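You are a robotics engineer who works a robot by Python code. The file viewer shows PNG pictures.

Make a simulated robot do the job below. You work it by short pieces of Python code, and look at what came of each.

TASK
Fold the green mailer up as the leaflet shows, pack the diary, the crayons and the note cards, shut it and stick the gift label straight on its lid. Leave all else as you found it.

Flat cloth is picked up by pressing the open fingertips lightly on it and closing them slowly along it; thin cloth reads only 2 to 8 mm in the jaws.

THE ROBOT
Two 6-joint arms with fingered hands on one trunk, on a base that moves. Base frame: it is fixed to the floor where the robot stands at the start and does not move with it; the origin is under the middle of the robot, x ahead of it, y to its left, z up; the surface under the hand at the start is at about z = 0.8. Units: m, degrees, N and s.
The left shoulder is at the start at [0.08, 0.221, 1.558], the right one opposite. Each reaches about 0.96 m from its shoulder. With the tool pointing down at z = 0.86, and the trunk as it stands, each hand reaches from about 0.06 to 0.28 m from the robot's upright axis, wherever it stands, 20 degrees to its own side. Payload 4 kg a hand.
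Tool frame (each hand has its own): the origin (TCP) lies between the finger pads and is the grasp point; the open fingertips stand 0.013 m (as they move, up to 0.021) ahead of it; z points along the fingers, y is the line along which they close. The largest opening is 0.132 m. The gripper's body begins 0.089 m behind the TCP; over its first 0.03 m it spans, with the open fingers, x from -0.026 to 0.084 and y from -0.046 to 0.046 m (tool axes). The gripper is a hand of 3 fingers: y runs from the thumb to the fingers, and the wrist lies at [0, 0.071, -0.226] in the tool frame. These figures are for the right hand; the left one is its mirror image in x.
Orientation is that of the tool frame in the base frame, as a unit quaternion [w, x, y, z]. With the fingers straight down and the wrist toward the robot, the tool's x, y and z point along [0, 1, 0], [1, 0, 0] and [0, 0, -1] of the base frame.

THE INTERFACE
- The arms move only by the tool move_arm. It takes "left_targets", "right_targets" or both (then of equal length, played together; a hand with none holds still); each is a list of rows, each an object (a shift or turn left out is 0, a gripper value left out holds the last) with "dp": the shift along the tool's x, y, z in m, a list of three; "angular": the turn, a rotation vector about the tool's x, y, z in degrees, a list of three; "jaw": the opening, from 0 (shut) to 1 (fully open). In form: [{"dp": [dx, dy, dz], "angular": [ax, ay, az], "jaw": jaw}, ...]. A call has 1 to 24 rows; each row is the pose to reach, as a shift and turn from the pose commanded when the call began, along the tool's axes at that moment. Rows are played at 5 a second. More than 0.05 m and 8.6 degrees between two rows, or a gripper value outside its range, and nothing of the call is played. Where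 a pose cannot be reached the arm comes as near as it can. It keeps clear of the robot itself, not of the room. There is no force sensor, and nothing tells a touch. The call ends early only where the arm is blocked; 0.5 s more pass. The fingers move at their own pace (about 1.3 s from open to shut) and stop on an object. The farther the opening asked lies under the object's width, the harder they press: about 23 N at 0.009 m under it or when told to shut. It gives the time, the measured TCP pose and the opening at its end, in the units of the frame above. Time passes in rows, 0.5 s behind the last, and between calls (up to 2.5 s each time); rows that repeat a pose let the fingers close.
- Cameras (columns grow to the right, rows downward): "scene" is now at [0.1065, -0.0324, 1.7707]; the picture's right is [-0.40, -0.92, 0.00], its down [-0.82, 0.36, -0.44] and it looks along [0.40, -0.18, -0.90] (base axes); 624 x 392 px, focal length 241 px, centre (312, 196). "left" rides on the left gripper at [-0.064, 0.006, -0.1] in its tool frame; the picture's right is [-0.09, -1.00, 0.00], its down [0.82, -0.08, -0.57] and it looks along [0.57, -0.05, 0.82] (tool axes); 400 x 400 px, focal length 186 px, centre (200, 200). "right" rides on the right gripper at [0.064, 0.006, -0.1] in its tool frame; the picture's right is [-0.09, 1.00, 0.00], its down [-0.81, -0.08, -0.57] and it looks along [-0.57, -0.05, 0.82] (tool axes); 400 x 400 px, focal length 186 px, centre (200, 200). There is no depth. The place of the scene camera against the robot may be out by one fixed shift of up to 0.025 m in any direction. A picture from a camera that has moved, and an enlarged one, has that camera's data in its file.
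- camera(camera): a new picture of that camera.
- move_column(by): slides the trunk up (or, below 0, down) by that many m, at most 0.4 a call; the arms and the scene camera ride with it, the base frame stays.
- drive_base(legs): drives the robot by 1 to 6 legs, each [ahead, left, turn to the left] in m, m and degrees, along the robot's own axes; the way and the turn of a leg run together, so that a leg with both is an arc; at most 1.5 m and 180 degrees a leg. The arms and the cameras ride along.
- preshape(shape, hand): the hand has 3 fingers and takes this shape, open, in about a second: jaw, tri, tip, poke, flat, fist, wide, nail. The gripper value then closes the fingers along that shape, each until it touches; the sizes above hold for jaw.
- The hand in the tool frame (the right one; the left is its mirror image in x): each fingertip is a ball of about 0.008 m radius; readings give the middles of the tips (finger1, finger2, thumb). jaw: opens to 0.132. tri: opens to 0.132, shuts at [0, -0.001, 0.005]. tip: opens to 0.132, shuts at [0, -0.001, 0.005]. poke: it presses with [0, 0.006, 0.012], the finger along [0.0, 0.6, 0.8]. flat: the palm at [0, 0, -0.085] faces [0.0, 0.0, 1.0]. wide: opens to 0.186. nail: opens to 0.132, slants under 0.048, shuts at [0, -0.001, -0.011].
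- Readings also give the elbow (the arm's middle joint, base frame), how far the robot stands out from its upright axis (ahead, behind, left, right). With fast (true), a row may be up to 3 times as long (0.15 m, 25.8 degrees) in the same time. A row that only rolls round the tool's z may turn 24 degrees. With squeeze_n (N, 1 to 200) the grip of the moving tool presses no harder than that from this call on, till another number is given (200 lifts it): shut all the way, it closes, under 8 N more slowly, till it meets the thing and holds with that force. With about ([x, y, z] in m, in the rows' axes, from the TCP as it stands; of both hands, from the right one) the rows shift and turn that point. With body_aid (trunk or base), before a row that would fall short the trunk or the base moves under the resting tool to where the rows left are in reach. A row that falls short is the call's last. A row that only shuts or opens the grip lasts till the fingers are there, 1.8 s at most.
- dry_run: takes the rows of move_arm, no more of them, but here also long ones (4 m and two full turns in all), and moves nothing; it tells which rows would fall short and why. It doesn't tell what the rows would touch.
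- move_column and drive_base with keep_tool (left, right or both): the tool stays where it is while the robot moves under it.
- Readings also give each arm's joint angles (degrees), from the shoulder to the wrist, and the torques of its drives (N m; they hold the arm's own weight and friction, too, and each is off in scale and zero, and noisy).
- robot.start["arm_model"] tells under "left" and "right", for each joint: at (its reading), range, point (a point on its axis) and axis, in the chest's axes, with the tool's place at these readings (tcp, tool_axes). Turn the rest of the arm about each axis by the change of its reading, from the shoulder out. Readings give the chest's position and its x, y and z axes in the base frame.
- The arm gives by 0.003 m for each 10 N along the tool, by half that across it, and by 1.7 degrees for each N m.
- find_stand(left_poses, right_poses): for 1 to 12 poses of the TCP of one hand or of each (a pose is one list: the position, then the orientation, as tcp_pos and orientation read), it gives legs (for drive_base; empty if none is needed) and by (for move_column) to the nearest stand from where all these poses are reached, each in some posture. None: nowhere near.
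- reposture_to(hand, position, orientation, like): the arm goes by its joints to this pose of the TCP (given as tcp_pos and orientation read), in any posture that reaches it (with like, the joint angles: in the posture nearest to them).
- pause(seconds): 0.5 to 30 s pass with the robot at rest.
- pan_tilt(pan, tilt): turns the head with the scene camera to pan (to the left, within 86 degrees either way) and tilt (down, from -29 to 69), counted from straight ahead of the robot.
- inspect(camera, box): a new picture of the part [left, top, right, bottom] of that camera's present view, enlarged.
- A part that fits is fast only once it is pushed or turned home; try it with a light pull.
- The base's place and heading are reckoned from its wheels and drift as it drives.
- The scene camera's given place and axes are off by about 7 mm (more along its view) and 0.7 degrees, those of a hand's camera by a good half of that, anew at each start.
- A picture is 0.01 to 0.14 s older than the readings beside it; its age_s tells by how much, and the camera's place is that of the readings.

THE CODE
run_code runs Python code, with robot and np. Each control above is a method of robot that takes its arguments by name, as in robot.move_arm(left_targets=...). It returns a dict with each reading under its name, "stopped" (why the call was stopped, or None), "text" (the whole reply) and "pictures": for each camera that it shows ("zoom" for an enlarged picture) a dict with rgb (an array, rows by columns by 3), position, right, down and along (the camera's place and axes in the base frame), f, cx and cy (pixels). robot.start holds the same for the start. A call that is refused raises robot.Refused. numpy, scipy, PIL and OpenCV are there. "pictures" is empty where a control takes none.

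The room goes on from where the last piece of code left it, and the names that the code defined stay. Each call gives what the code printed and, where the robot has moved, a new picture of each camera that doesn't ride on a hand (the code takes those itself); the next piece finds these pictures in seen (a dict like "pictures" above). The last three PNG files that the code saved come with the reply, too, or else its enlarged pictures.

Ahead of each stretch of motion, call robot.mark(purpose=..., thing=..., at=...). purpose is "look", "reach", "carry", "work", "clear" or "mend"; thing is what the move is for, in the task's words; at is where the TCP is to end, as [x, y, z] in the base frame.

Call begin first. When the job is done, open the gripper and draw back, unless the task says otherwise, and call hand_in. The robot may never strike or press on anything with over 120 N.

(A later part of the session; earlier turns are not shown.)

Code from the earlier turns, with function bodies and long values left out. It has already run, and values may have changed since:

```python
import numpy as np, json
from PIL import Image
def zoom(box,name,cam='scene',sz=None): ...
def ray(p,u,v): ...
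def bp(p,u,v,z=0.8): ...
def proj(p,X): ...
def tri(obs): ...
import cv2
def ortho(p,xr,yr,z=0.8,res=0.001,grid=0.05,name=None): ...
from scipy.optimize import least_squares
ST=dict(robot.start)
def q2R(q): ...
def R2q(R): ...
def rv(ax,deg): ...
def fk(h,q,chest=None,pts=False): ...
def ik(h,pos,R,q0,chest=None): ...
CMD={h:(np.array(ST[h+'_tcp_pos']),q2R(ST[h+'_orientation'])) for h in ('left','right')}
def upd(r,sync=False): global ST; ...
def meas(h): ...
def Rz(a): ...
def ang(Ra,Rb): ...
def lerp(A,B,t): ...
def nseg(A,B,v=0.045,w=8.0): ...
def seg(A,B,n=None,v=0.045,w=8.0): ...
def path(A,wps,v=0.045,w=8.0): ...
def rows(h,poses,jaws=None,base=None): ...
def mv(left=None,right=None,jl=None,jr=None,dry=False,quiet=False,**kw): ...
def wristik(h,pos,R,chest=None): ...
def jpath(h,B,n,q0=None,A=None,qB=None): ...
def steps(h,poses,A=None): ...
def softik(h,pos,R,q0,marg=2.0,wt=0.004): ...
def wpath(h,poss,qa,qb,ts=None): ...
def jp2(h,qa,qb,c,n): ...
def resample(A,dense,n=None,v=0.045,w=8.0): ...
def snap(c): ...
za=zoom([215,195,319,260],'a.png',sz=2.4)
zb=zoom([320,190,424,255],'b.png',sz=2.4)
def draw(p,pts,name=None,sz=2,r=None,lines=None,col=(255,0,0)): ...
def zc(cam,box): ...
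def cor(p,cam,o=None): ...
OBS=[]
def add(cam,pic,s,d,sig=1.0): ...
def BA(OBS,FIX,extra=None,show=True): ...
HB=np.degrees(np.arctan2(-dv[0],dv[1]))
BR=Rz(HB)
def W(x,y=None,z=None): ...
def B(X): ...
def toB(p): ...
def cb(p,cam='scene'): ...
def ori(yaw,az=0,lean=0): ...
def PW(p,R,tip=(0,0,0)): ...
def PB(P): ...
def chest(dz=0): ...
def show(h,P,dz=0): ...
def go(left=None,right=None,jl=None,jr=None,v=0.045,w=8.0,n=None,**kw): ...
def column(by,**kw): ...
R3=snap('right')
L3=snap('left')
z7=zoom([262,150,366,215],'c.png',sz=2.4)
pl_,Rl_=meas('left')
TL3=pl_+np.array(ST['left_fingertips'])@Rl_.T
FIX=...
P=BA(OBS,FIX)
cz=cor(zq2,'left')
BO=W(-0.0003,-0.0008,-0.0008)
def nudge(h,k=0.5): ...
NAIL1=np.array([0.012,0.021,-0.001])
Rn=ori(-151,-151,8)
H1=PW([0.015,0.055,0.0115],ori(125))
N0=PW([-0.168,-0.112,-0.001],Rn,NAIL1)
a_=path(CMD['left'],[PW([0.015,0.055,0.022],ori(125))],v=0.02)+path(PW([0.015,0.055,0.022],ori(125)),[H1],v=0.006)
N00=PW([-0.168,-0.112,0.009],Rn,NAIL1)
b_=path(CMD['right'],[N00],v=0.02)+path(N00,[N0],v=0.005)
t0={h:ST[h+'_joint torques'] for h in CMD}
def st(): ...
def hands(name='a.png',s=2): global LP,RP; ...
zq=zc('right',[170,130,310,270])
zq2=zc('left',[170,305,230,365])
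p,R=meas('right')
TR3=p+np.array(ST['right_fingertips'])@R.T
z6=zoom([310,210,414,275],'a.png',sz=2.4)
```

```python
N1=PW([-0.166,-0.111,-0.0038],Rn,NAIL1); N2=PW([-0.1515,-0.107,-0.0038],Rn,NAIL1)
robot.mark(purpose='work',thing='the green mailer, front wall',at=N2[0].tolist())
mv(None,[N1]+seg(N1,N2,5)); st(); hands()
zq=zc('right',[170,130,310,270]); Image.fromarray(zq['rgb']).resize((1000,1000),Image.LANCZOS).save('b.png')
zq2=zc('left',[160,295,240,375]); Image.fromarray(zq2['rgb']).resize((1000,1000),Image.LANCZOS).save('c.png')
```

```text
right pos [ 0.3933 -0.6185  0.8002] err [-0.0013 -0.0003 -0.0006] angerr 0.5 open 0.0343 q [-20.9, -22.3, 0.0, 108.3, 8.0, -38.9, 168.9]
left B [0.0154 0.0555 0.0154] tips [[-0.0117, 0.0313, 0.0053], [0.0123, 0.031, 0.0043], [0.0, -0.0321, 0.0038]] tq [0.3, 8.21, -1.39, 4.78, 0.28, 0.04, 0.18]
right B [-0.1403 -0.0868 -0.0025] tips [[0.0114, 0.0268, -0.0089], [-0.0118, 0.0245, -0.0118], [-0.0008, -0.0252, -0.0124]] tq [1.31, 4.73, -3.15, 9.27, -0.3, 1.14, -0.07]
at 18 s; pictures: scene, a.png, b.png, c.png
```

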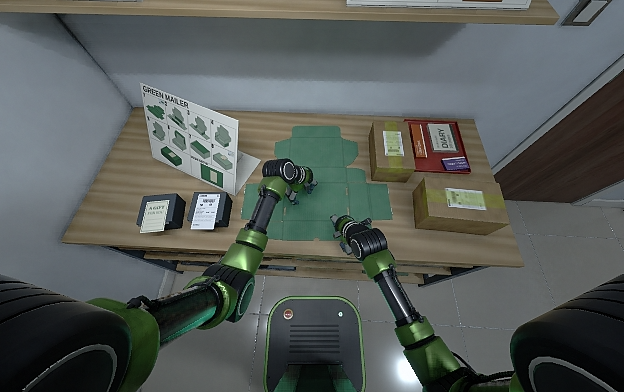

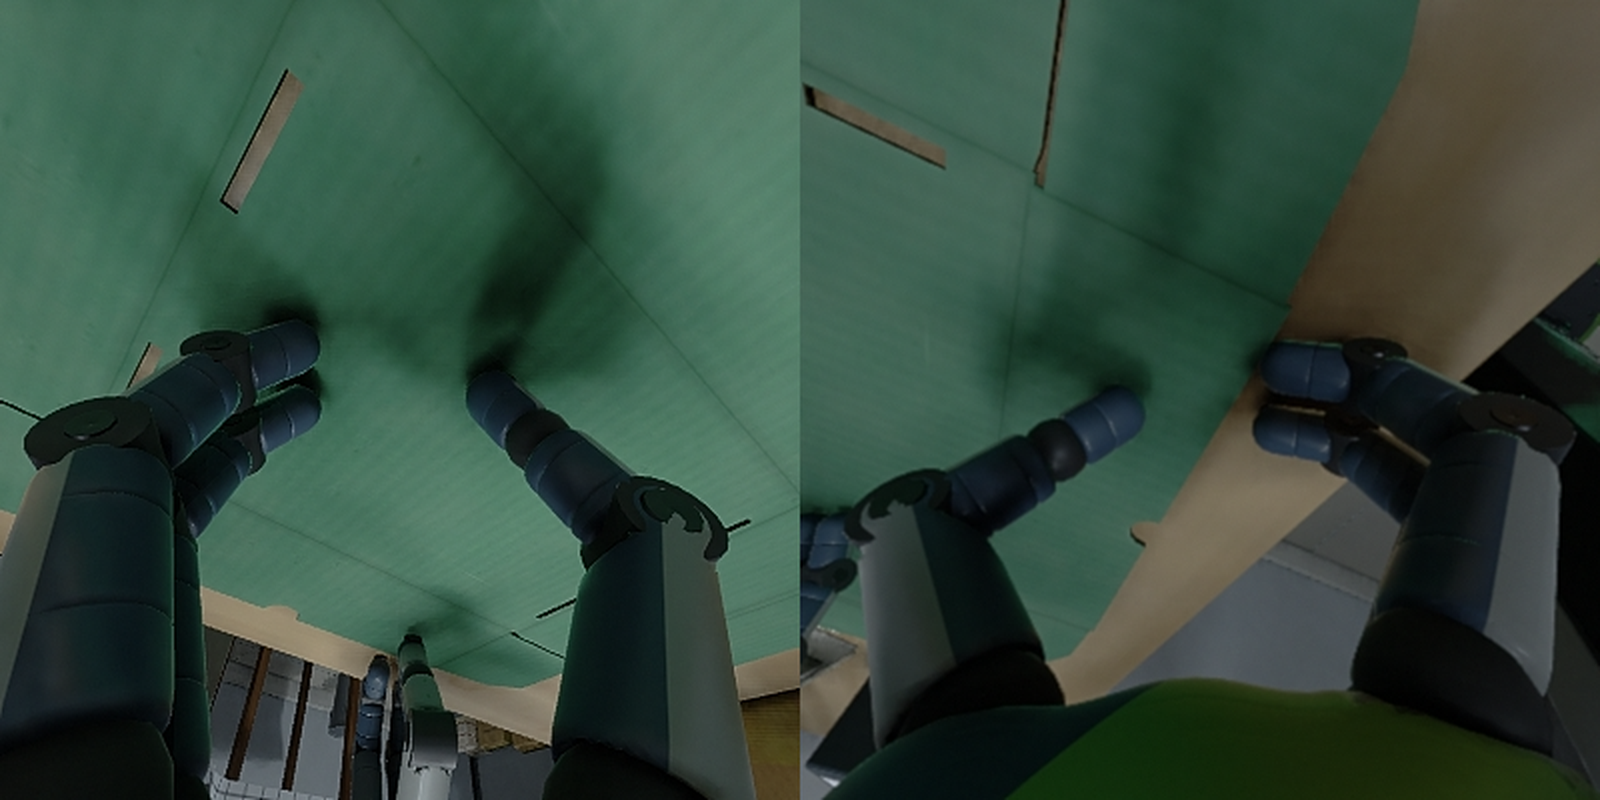

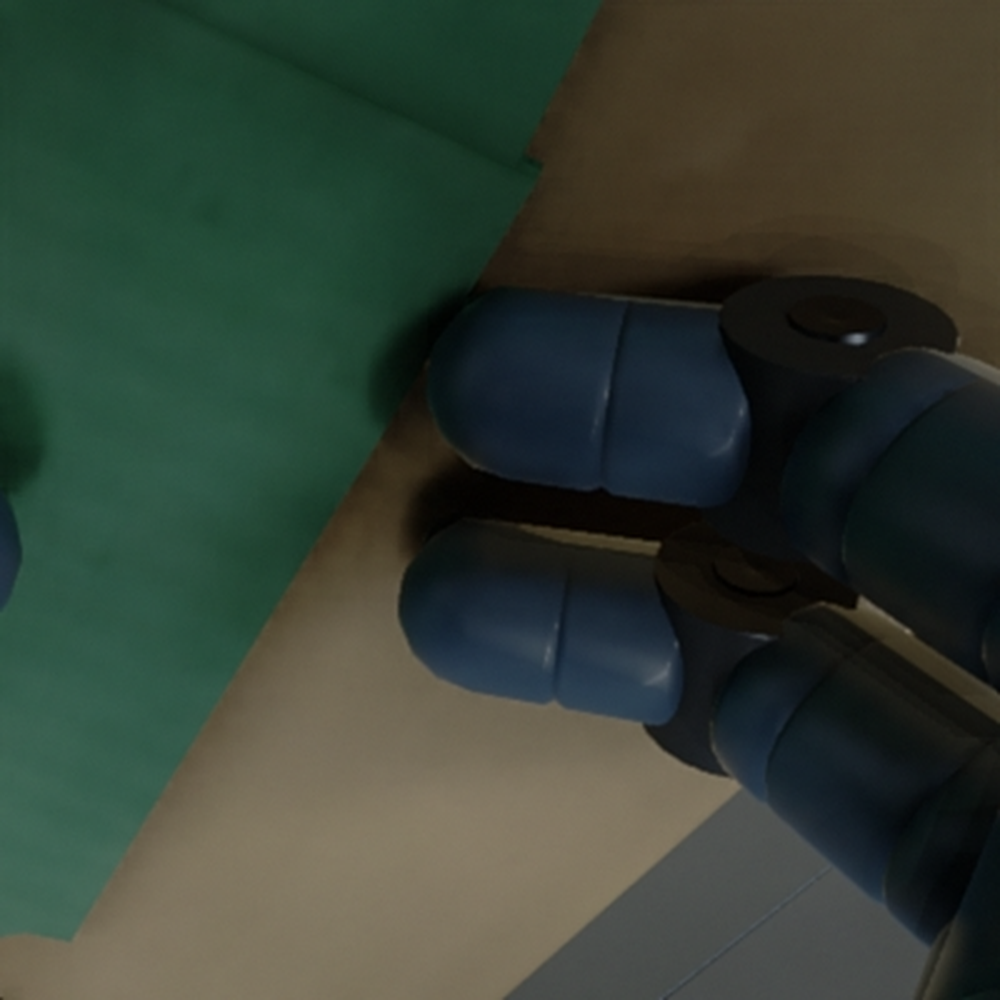

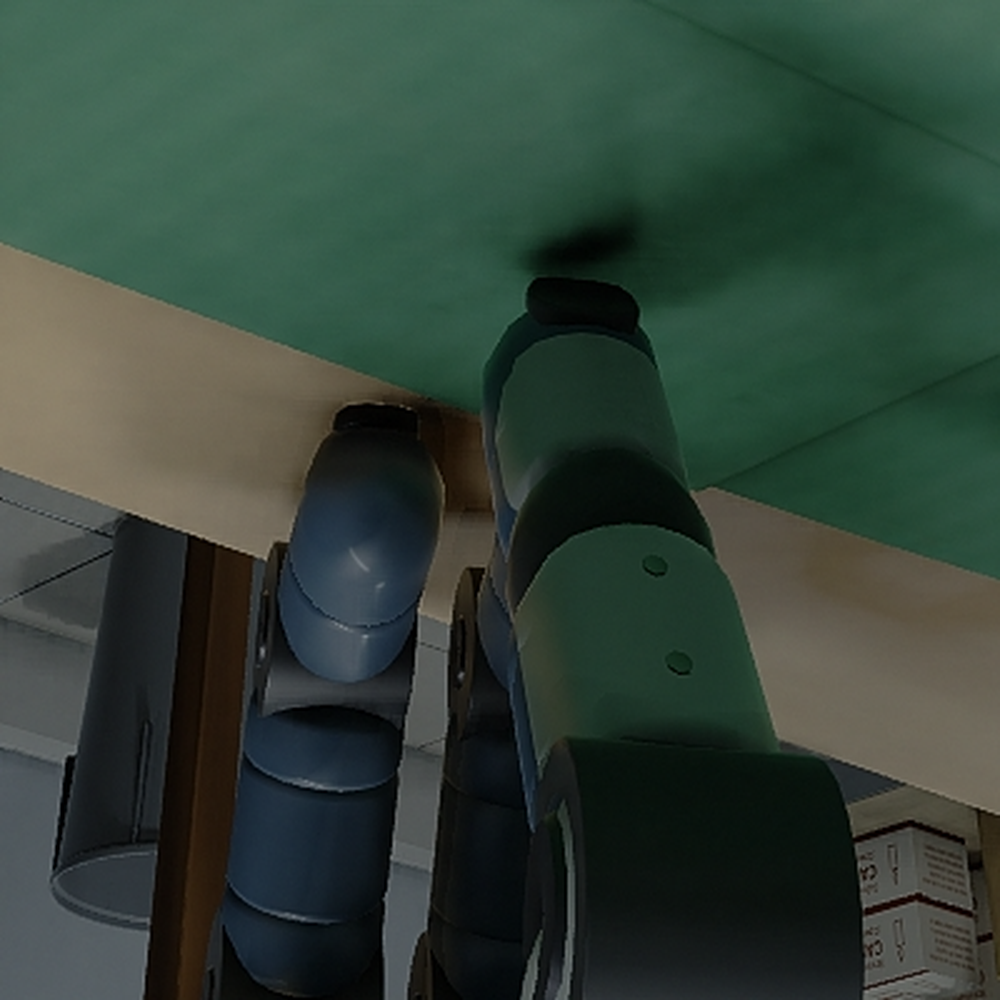

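```python
def arcF(a,r=0.070): 
    a=np.radians(a); return PW([-0.0815-r*np.cos(a),-0.107,-0.0038+r*np.sin(a)],Rn,NAIL1)
robot.mark(purpose='work',thing='the green mailer, front wall',at=arcF(20)[0].tolist())
mv(None,[arcF(a) for a in (2,5,10,15,20)]); st(); hands()
zq2=zc('left',[130,265,270,400]); Image.fromarray(zq2['rgb']).resize((1000,1000),Image.LANCZOS).save('c.png')
```

```text
right pos [ 0.3988 -0.6186  0.8254] err [-0.      0.0001  0.0006] angerr 0.3 open 0.0332 q [-20.4, -22.1, 0.0, 112.2, 8.2, -42.8, 168.8]
left B [0.0168 0.0547 0.0137] tips [[-0.0117, 0.0313, 0.0053], [0.0123, 0.031, 0.0043], [0.0, -0.032, 0.0052]] tq [-0.27, 6.63, -1.26, 6.01, -0.05, -0.21, 0.21]
right B [-0.1348 -0.0863  0.0227] tips [[0.0124, 0.0239, -0.0105], [-0.0118, 0.0245, -0.0118], [-0.0008, -0.0252, -0.0124]] tq [1.37, 3.74, -3.1, 9.61, -0.18, 0.61, 0.0]
at 19 s; pictures: scene, a.png, c.png
```

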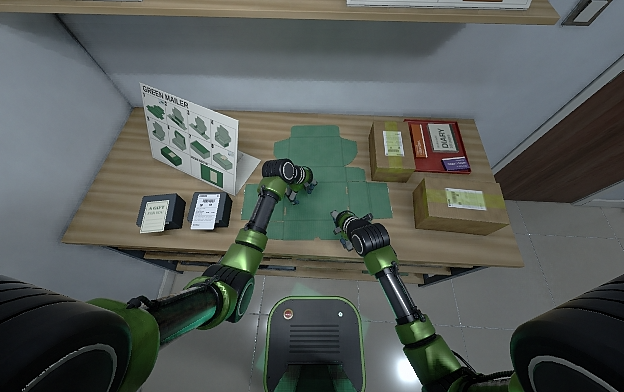

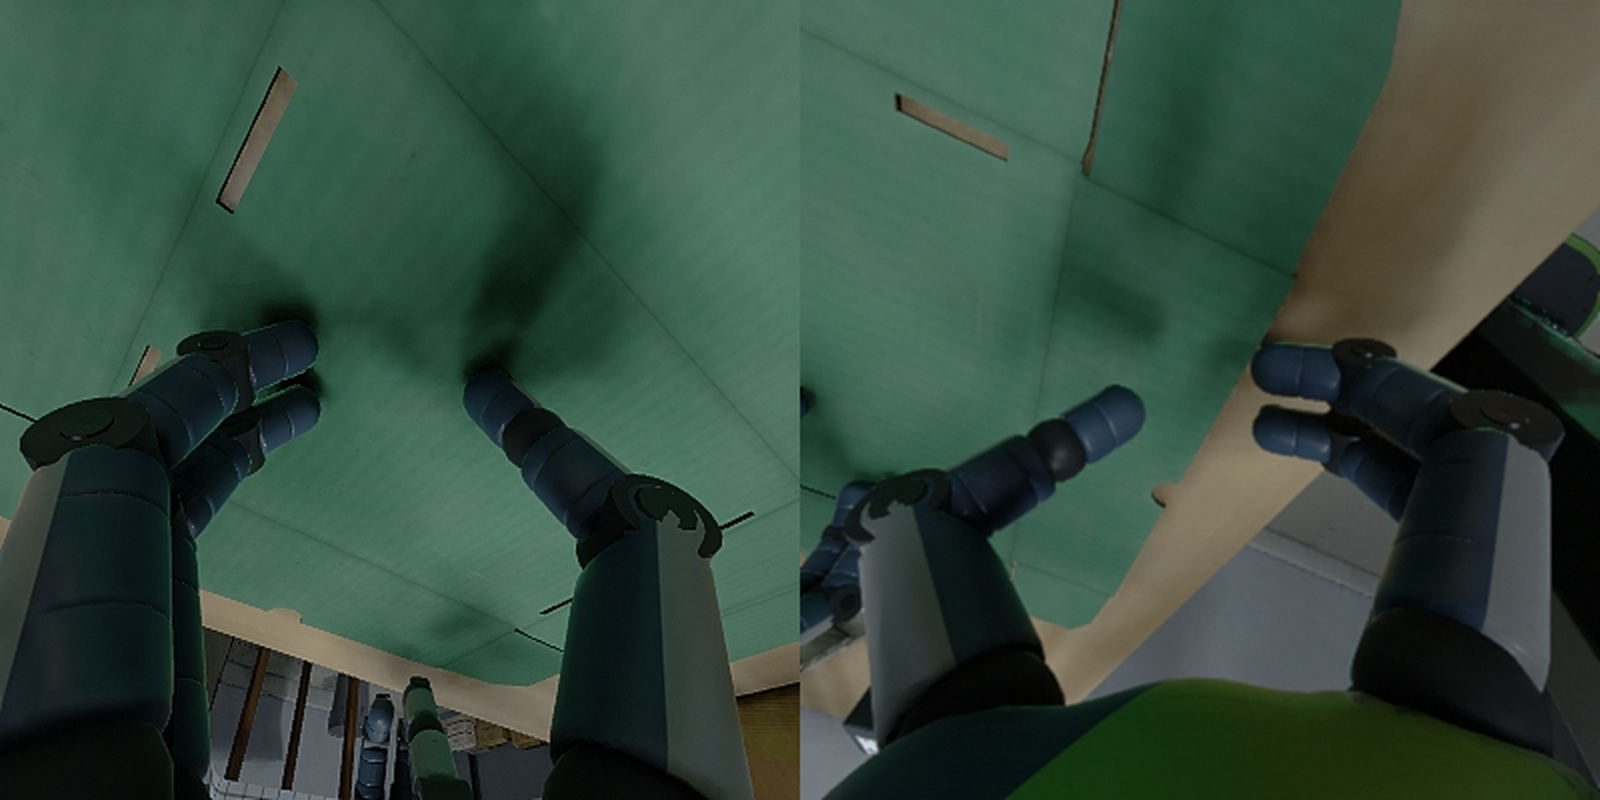

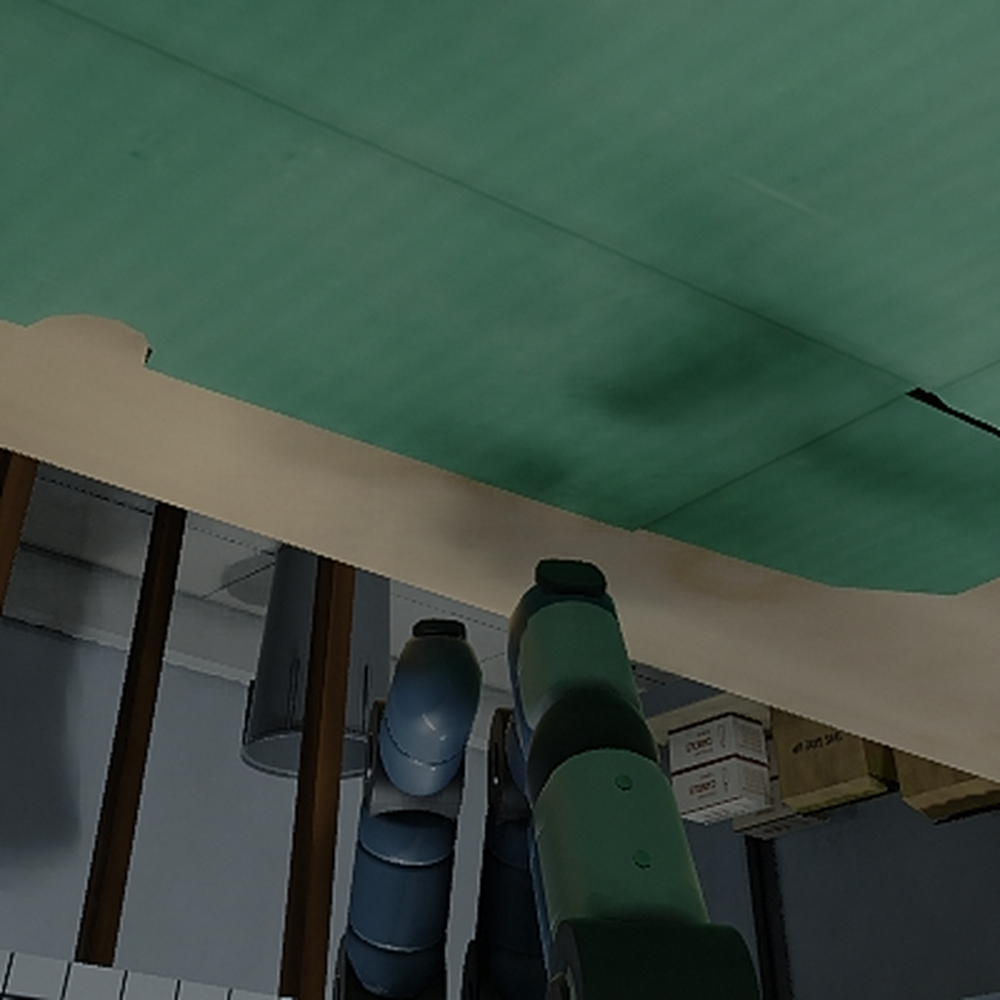

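```python
a_,b_,hh=0.126,0.0815,0.075
def T4(R=np.eye(3),t=(0,0,0)):
    M=np.eye(4);M[:3,:3]=R;M[:3,3]=t;return M
def hinge(p,ax,deg):
    p=np.array([p[0],p[1],0.001]);R=rv(list(ax)+[0],deg);return T4(R,p-R@p)
def model(F=0,Bk=0,eFL=0,eFR=0,eBL=0,eBR=0,sL=0,sR=0,tL=0,tR=0,iL=0,iR=0,lid=0,dL=0,dR=0,tuck=0):
    out={}
    def put(n,M,pts):
        pts=np.array([(x,y,0.0015,1) for x,y in pts+[pts[0]]]); out[n]=(pts@M.T)[:,:3]
    I=np.eye(4); put('base',I,[(-b_,-a_),(b_,-a_),(b_,a_),(-b_,a_)])
    MF=hinge((-b_,0),(0,1),F); put('front',MF,[(-b_,-.1233),(-.1567,-.1233),(-.1567,.1233),(-b_,.1233)])
    MB=hinge((b_,0),(0,-1),Bk); put('back',MB,[(b_,-.1233),(.1567,-.1233),(.1567,.1233),(b_,.1233)])
    ML=MB@hinge((.1567,0),(0,-1),lid); put('lid',ML,[(.1567,-.1145),(.3167,-.1145),(.3167,.1145),(.1567,.1145)])
    put('tuck',ML@hinge((.3167,0),(0,-1),tuck),[(.3167,-.11),(.367,-.11),(.381,-.104),(.3865,-.09),(.3865,.09),(.381,.104),(.367,.11),(.3167,.11)])
    for s,n,eF,eB,so,t,i,d in ((1,'L',eFL,eBL,sL,tL,iL,dL),(-1,'R',eFR,eBR,sR,tR,iR,dR)):
        for sx,M,e,nn in ((-1,MF,eF,'eF'),(1,MB,eB,'eB')):
            put(nn+n,M@hinge((0,s*.1233),(s,0),e),[(sx*x,s*y) for x,y in [(.0845,.1233),(.0845,.196),(.088,.2),(.139,.2),(.151,.1755),(.1545,.1233)]])
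        MS=hinge((0,s*a_),(s,0),so); put('s'+n,MS,[(-.0825,s*a_),(.0825,s*a_),(.0825,s*.202),(-.0825,s*.202)])
        MT=MS@hinge((0,s*.202),(s,0),t); put('t'+n,MT,[(-.079,s*.202),(.079,s*.202),(.079,s*.2085),(-.079,s*.2085)])
        MI=MT@hinge((0,s*.2085),(s,0),i); put('i'+n,MI,[(-.079,s*.2085),(.079,s*.2085),(.0765,s*.281),(.059,s*.281),(.058,s*.284),(.029,s*.284),(.028,s*.281),(-.028,s*.281),(-.029,s*.284),(-.058,s*.284),(-.059,s*.281),(-.0765,s*.281)])
        put('d'+n,ML@hinge((0,s*.1145),(s,0),d),[(x,s*y) for x,y in [(.159,.1145),(.164,.132),(.178,.15),(.2,.166),(.226,.181),(.288,.181),(.310,.1145)]])
        for sx in (1,-1): put('slot%d'%sx+n,I,[(sx*x,s*y) for x,y in [(.027,.117),(.060,.117),(.060,.122),(.027,.122)]])
    return out
FOLD={}
def over(p,cam,name=None,sz=2,only=None,**kw):
    m=model(**{**FOLD,**kw}); return draw(cb(p,cam),None,name,sz=sz,lines=[v for k,v in m.items() if only is None or k in only],col=(255,255,0))
def edgefit(p,cam='scene',z=0.0015,keys=None):
    """fit planar pose of the blank to green-mask outline"""
    rgb=p['rgb'].astype(float); g=(rgb[...,1]-rgb[...,0])/(rgb.sum(-1)+30)
    g=cv2.GaussianBlur(g,(0,0),0.8); return g
def refit(pairs,p,cam='scene',s=1):
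    """pairs: model point -> pixel; updates blank frame in the plane"""
    global BO,BR,HB
    c=cb(p,cam); X=np.array([k for k,_ in pairs],float); U=np.array([u for _,u in pairs],float)/s
    def f(x): return (proj(c,X@Rz(x[2]).T+[x[0],x[1],0])-U).ravel()
    r=least_squares(f,[0,0,0],x_scale=[.001,.001,.3]); x=r.x
    BO=W(x[0],x[1],0); HB+=x[2]; BR=Rz(HB); print('shift',x,'res',r.fun.round(1),'BO',BO,HB)
z6=zoom([235,120,405,250],'a.png',sz=2.6)
over(z6,'scene','b.png',sz=2.6);
```

```text
at 19 s; pictures: a.png, b.png
```

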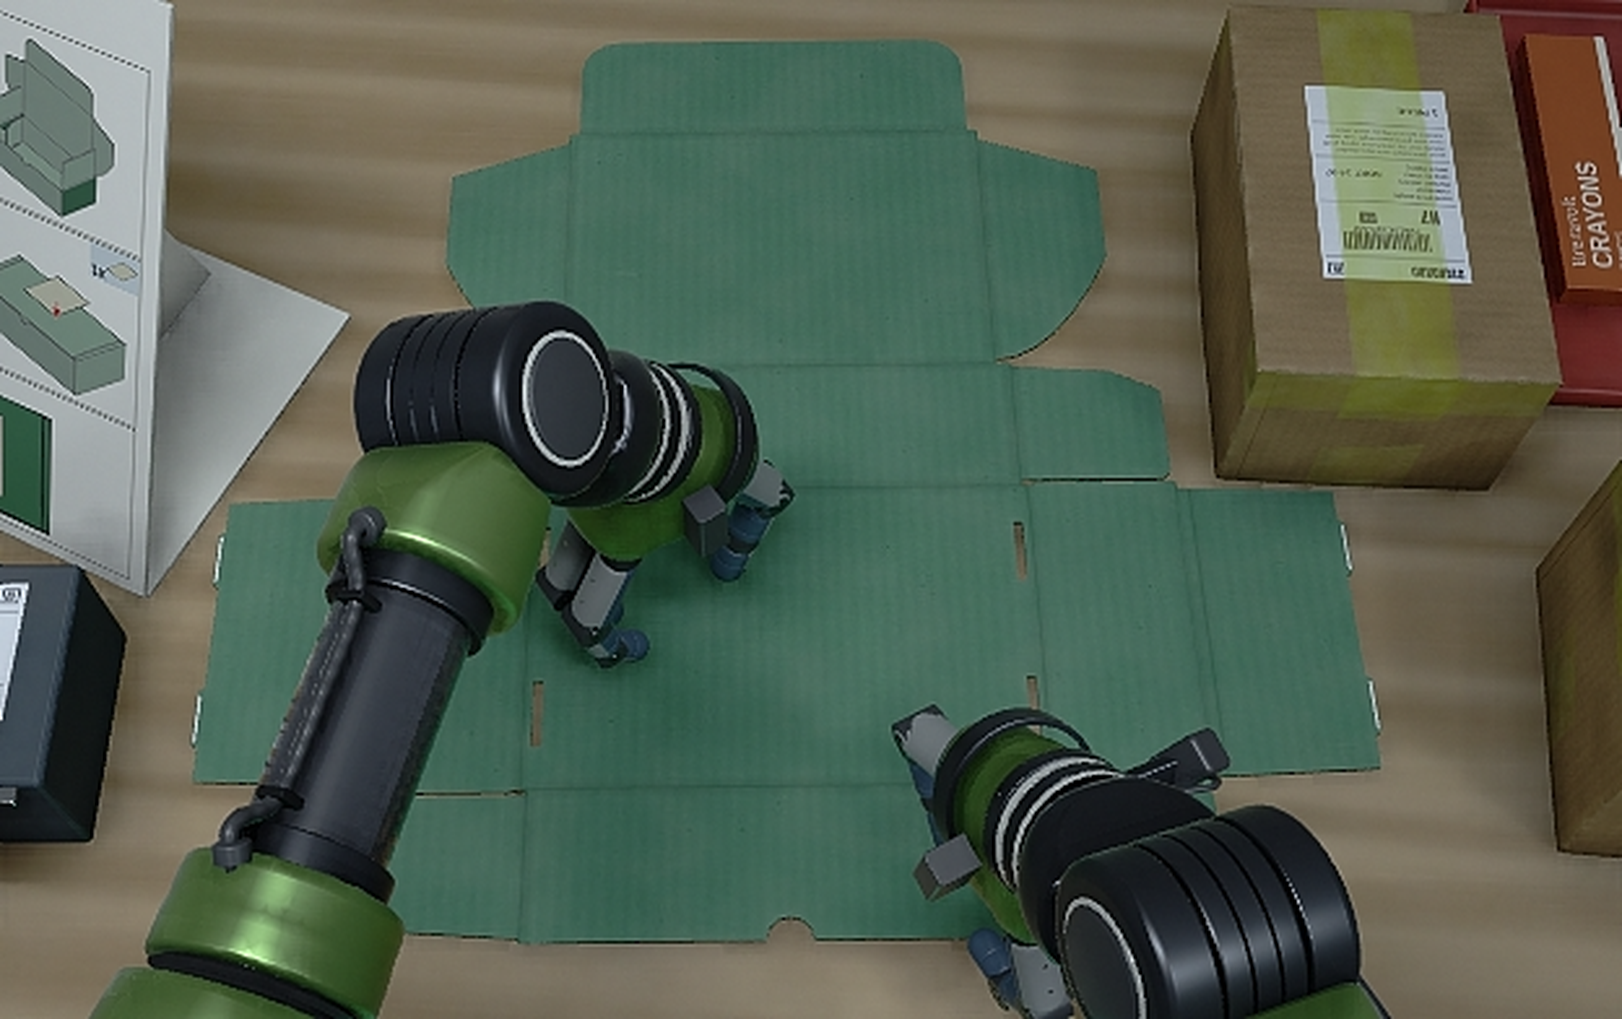

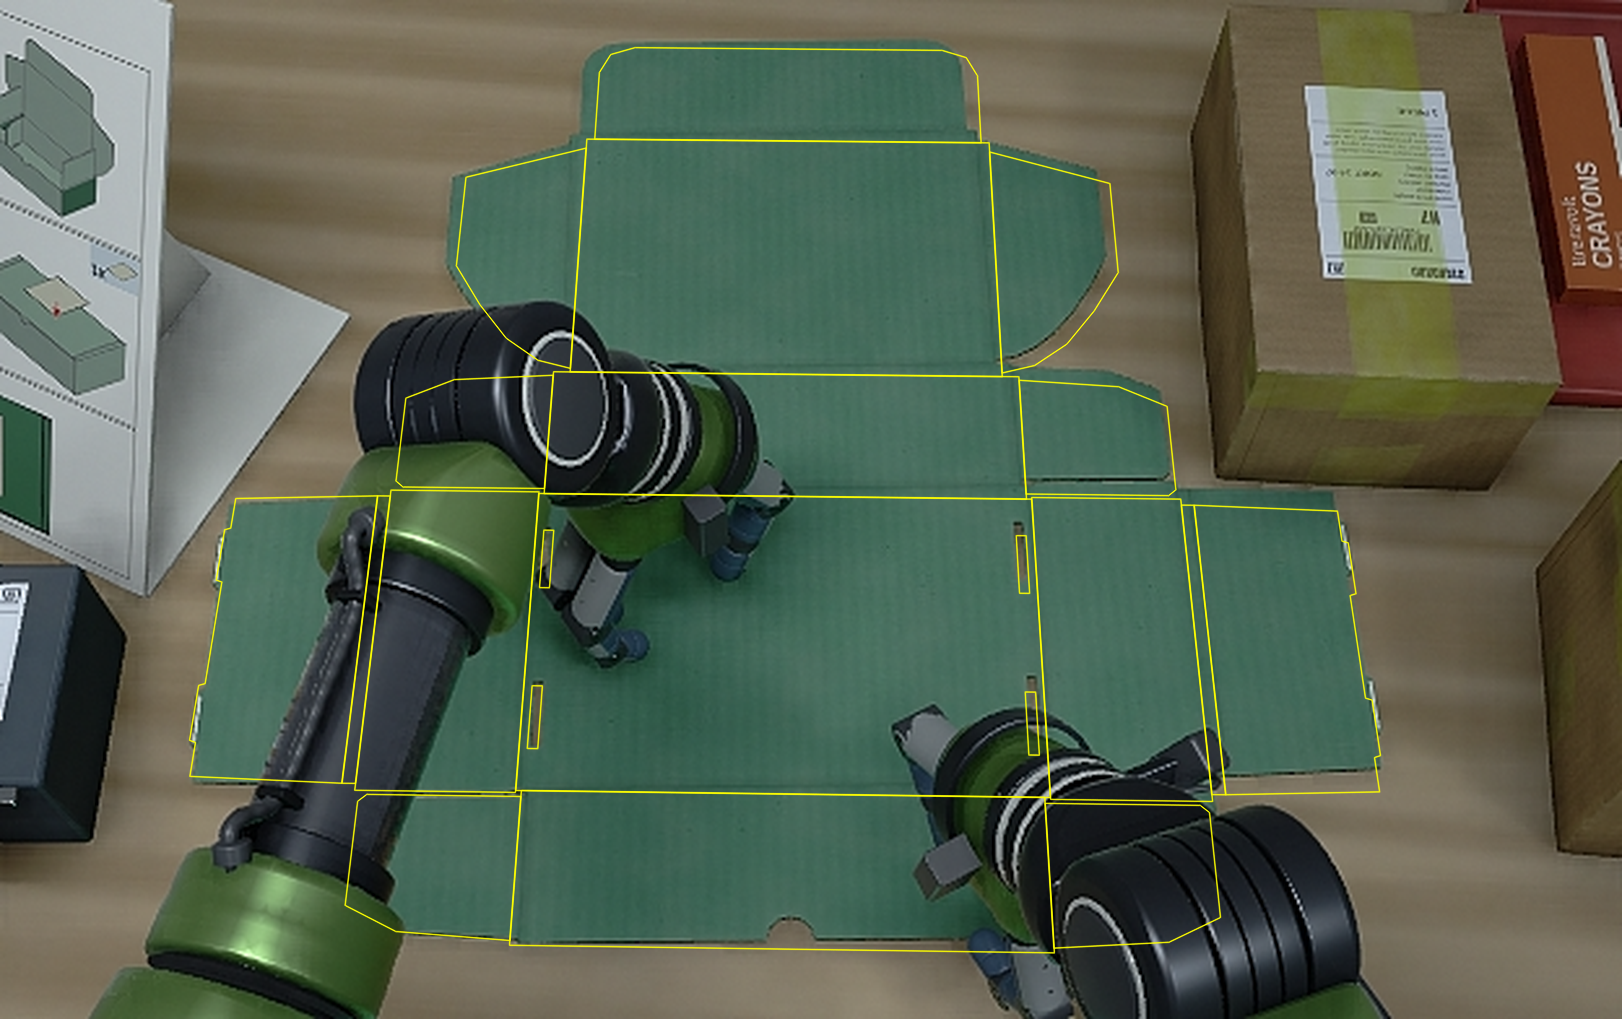

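```python
refit([((-.0765,.281,.0015),(193,781)),((.0765,.281,.0015),(230,505)),((.0765,-.281,.0015),(1333,492)),((-.0765,-.281,.0015),(1380,769)),((.3167,.1145,.0015),(572,135)),((.3167,-.1145,.0015),(976,131)),((-.027,.1195,.0015),(538,682)),((.06,-.1195,.0015),(1018,522))],z6,s=2.6)
pL,RL=PB(CMD['left'])
H2u=PW([0.04,0.0,0.026],ori(100)); H2=PW([0.04,0.0,0.0095],ori(100))
a1=seg(CMD['left'],PW(pL+[0,0,0.014],RL),1); a1+=seg(a1[-1],H2u,5); a1+=[H2u]+seg(H2u,H2,3)
N0=PW([-0.166,-0.108,0.004],Rn,NAIL1); N1=PW([-0.164,-0.107,-0.0062],Rn,NAIL1)
Nm=PW([-0.166,-0.108,0.016],Rn,NAIL1)
b1=seg(CMD['right'],Nm,4)+seg(Nm,N0,3)+seg(N0,N1,3)
robot.mark(purpose='mend',thing='the green mailer, base and front wall',at=N1[0].tolist())
mv(a1,b1,jl=[0.35,1.0]); st(); hands()
zq2=zc('left',[150,280,270,400]); Image.fromarray(zq2['rgb']).resize((1000,1000),Image.LANCZOS).save('c.png')
zq=zc('right',[190,150,270,230]); Image.fromarray(zq['rgb']).resize((1000,1000),Image.LANCZOS).save('b.png')
```

```text
shift [ 0.0044 -0.0003  1.4401] res [ 0.1  0.1  0.6 -1.  -0.9 -0.3  0.1 -0.1  0.4  0.6 -0.6  0.6  0.4  0.3 -0.2  0.2] BO [ 0.5474 -0.5501  0.8027] -5.519958714252654
left pos [ 0.5876 -0.5555  0.8149] err [ 0.0004 -0.0016  0.0027] angerr 0.2 open 0.1321 q [-18.4, 20.1, 0.0, 66.4, 37.1, -69.1, 110.6]
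right pos [ 0.3895 -0.6209  0.7991] err [0.0012 0.0006 0.0007] angerr 0.2 open 0.0333 q [-20.1, -23.1, 0.0, 108.5, 10.8, -38.3, 165.0]
left B [ 0.0405 -0.0015  0.0122] tips [[-0.012, 0.075, 0.0047], [0.0119, 0.0736, 0.0052], [0.0004, -0.075, 0.004]] tq [-0.23, 12.53, -1.51, 7.38, 0.41, -0.17, 0.28]
right B [-0.1503 -0.0857 -0.0036] tips [[0.0121, 0.0234, -0.0119], [-0.0117, 0.024, -0.0117], [-0.0008, -0.0252, -0.0124]] tq [0.5, 2.21, -2.39, 6.26, 0.14, 0.36, 0.19]
at 22 s; pictures: scene, a.png, c.png, b.png
```

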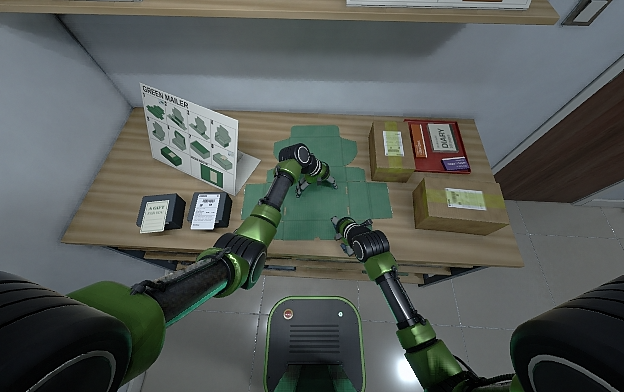

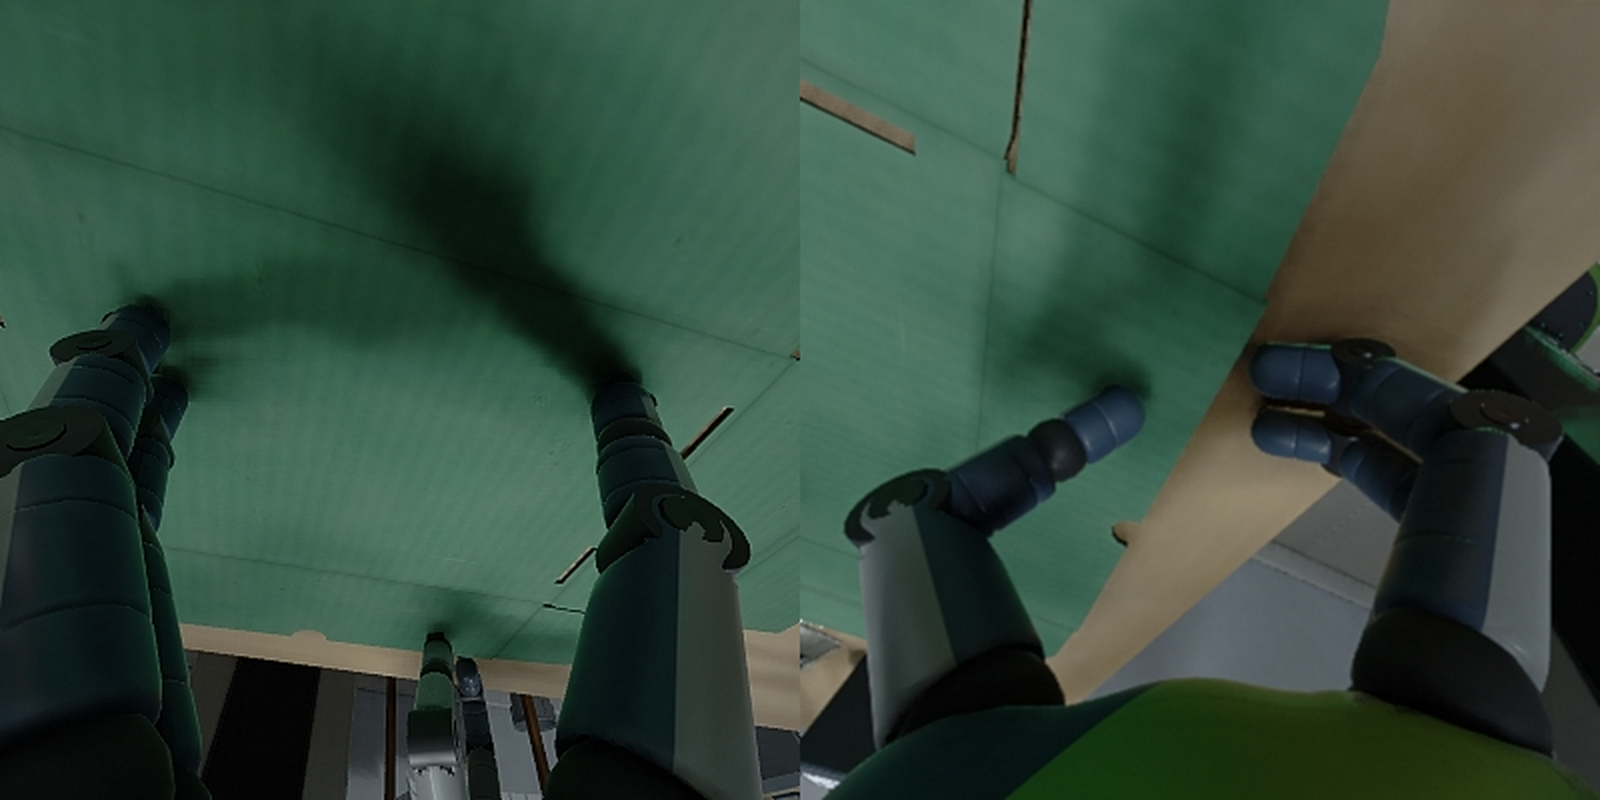

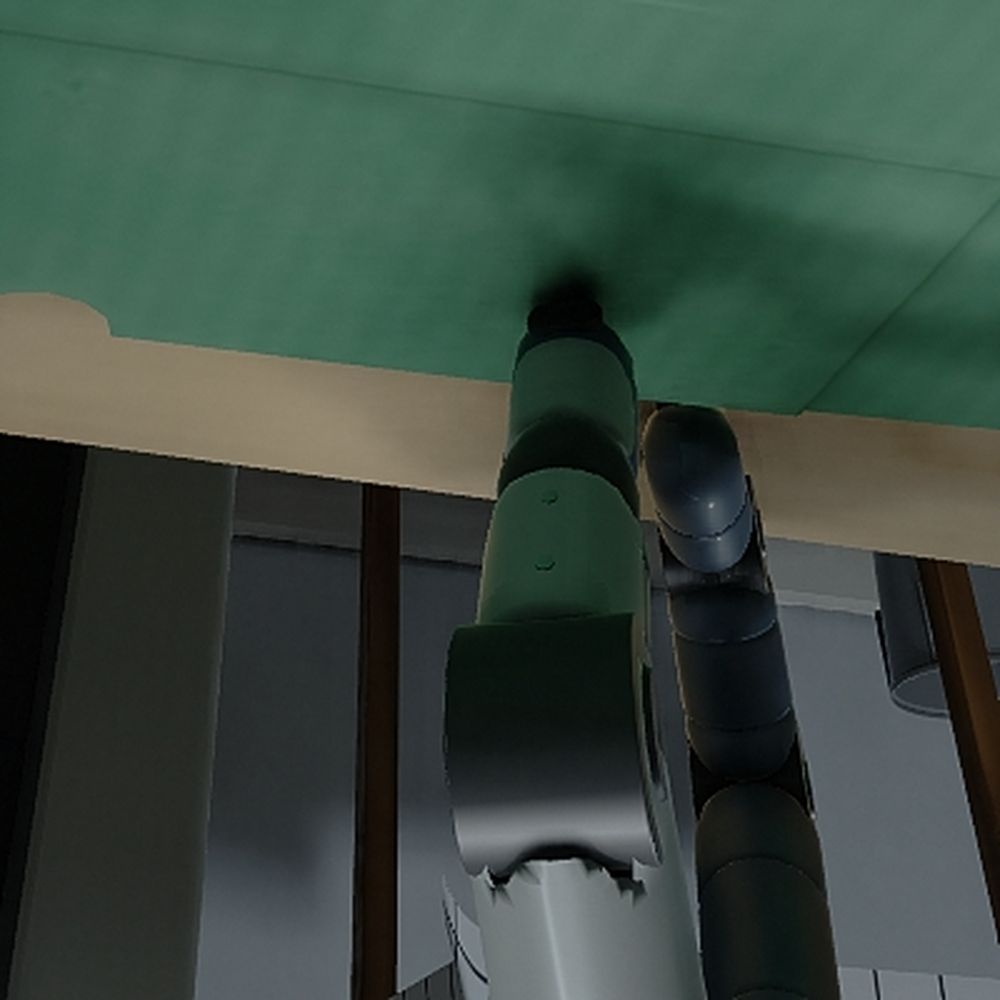

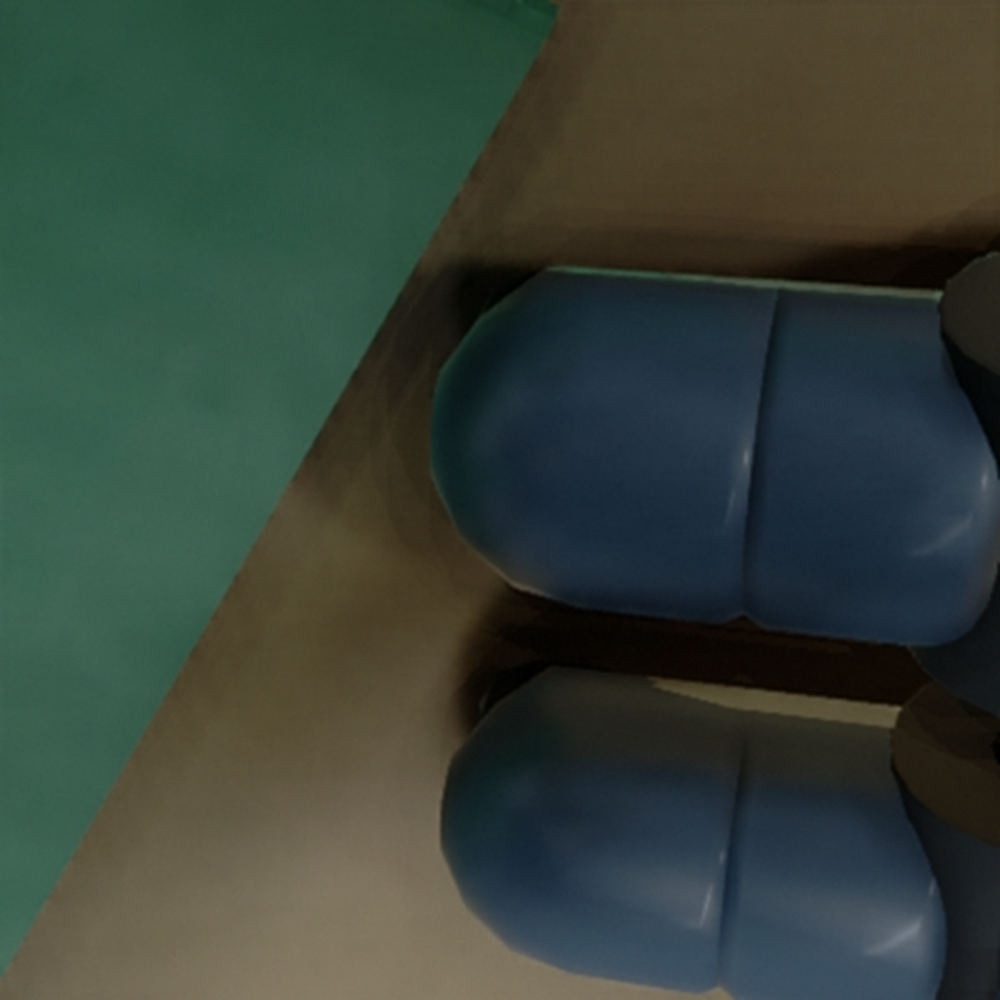

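```python
H2=PW([0.04,0.0,0.0075],ori(100))
N2=PW([-0.152,-0.104,-0.0062],Rn,NAIL1)
robot.mark(purpose='work',thing='the green mailer, front wall',at=N2[0].tolist())
mv([H2],[N1]+seg(N1,N2,4)); st(); hands()
zq2=zc('left',[170,290,270,390]); Image.fromarray(zq2['rgb']).resize((1000,1000),Image.LANCZOS).save('c.png')
zq=zc('right',[190,150,270,230]); Image.fromarray(zq['rgb']).resize((1000,1000),Image.LANCZOS).save('b.png')
```

```text
left pos [ 0.5876 -0.555   0.8139] err [ 0.0004 -0.0011  0.0037] angerr 0.3 open 0.1299 q [-18.5, 20.4, 0.0, 65.7, 37.0, -68.8, 110.6]
right pos [ 0.3987 -0.6189  0.8009] err [-0.0018  0.0007  0.0025] angerr 0.8 open 0.034 q [-19.8, -21.5, 0.0, 107.7, 10.5, -39.4, 165.5]
left B [ 0.0405 -0.001   0.0112] tips [[-0.0125, 0.074, 0.0041], [0.0119, 0.0736, 0.0052], [-0.001, -0.0748, 0.0036]] tq [-1.58, 11.91, -1.28, 6.54, 0.57, -0.25, 0.31]
right B [-0.1414 -0.0828 -0.0018] tips [[0.0119, 0.0271, -0.0108], [-0.0124, 0.0249, -0.0101], [-0.0008, -0.0252, -0.0124]] tq [1.36, 4.59, -2.61, 5.74, -0.81, 1.18, -0.32]
at 23 s; pictures: scene, a.png, c.png, b.png
```

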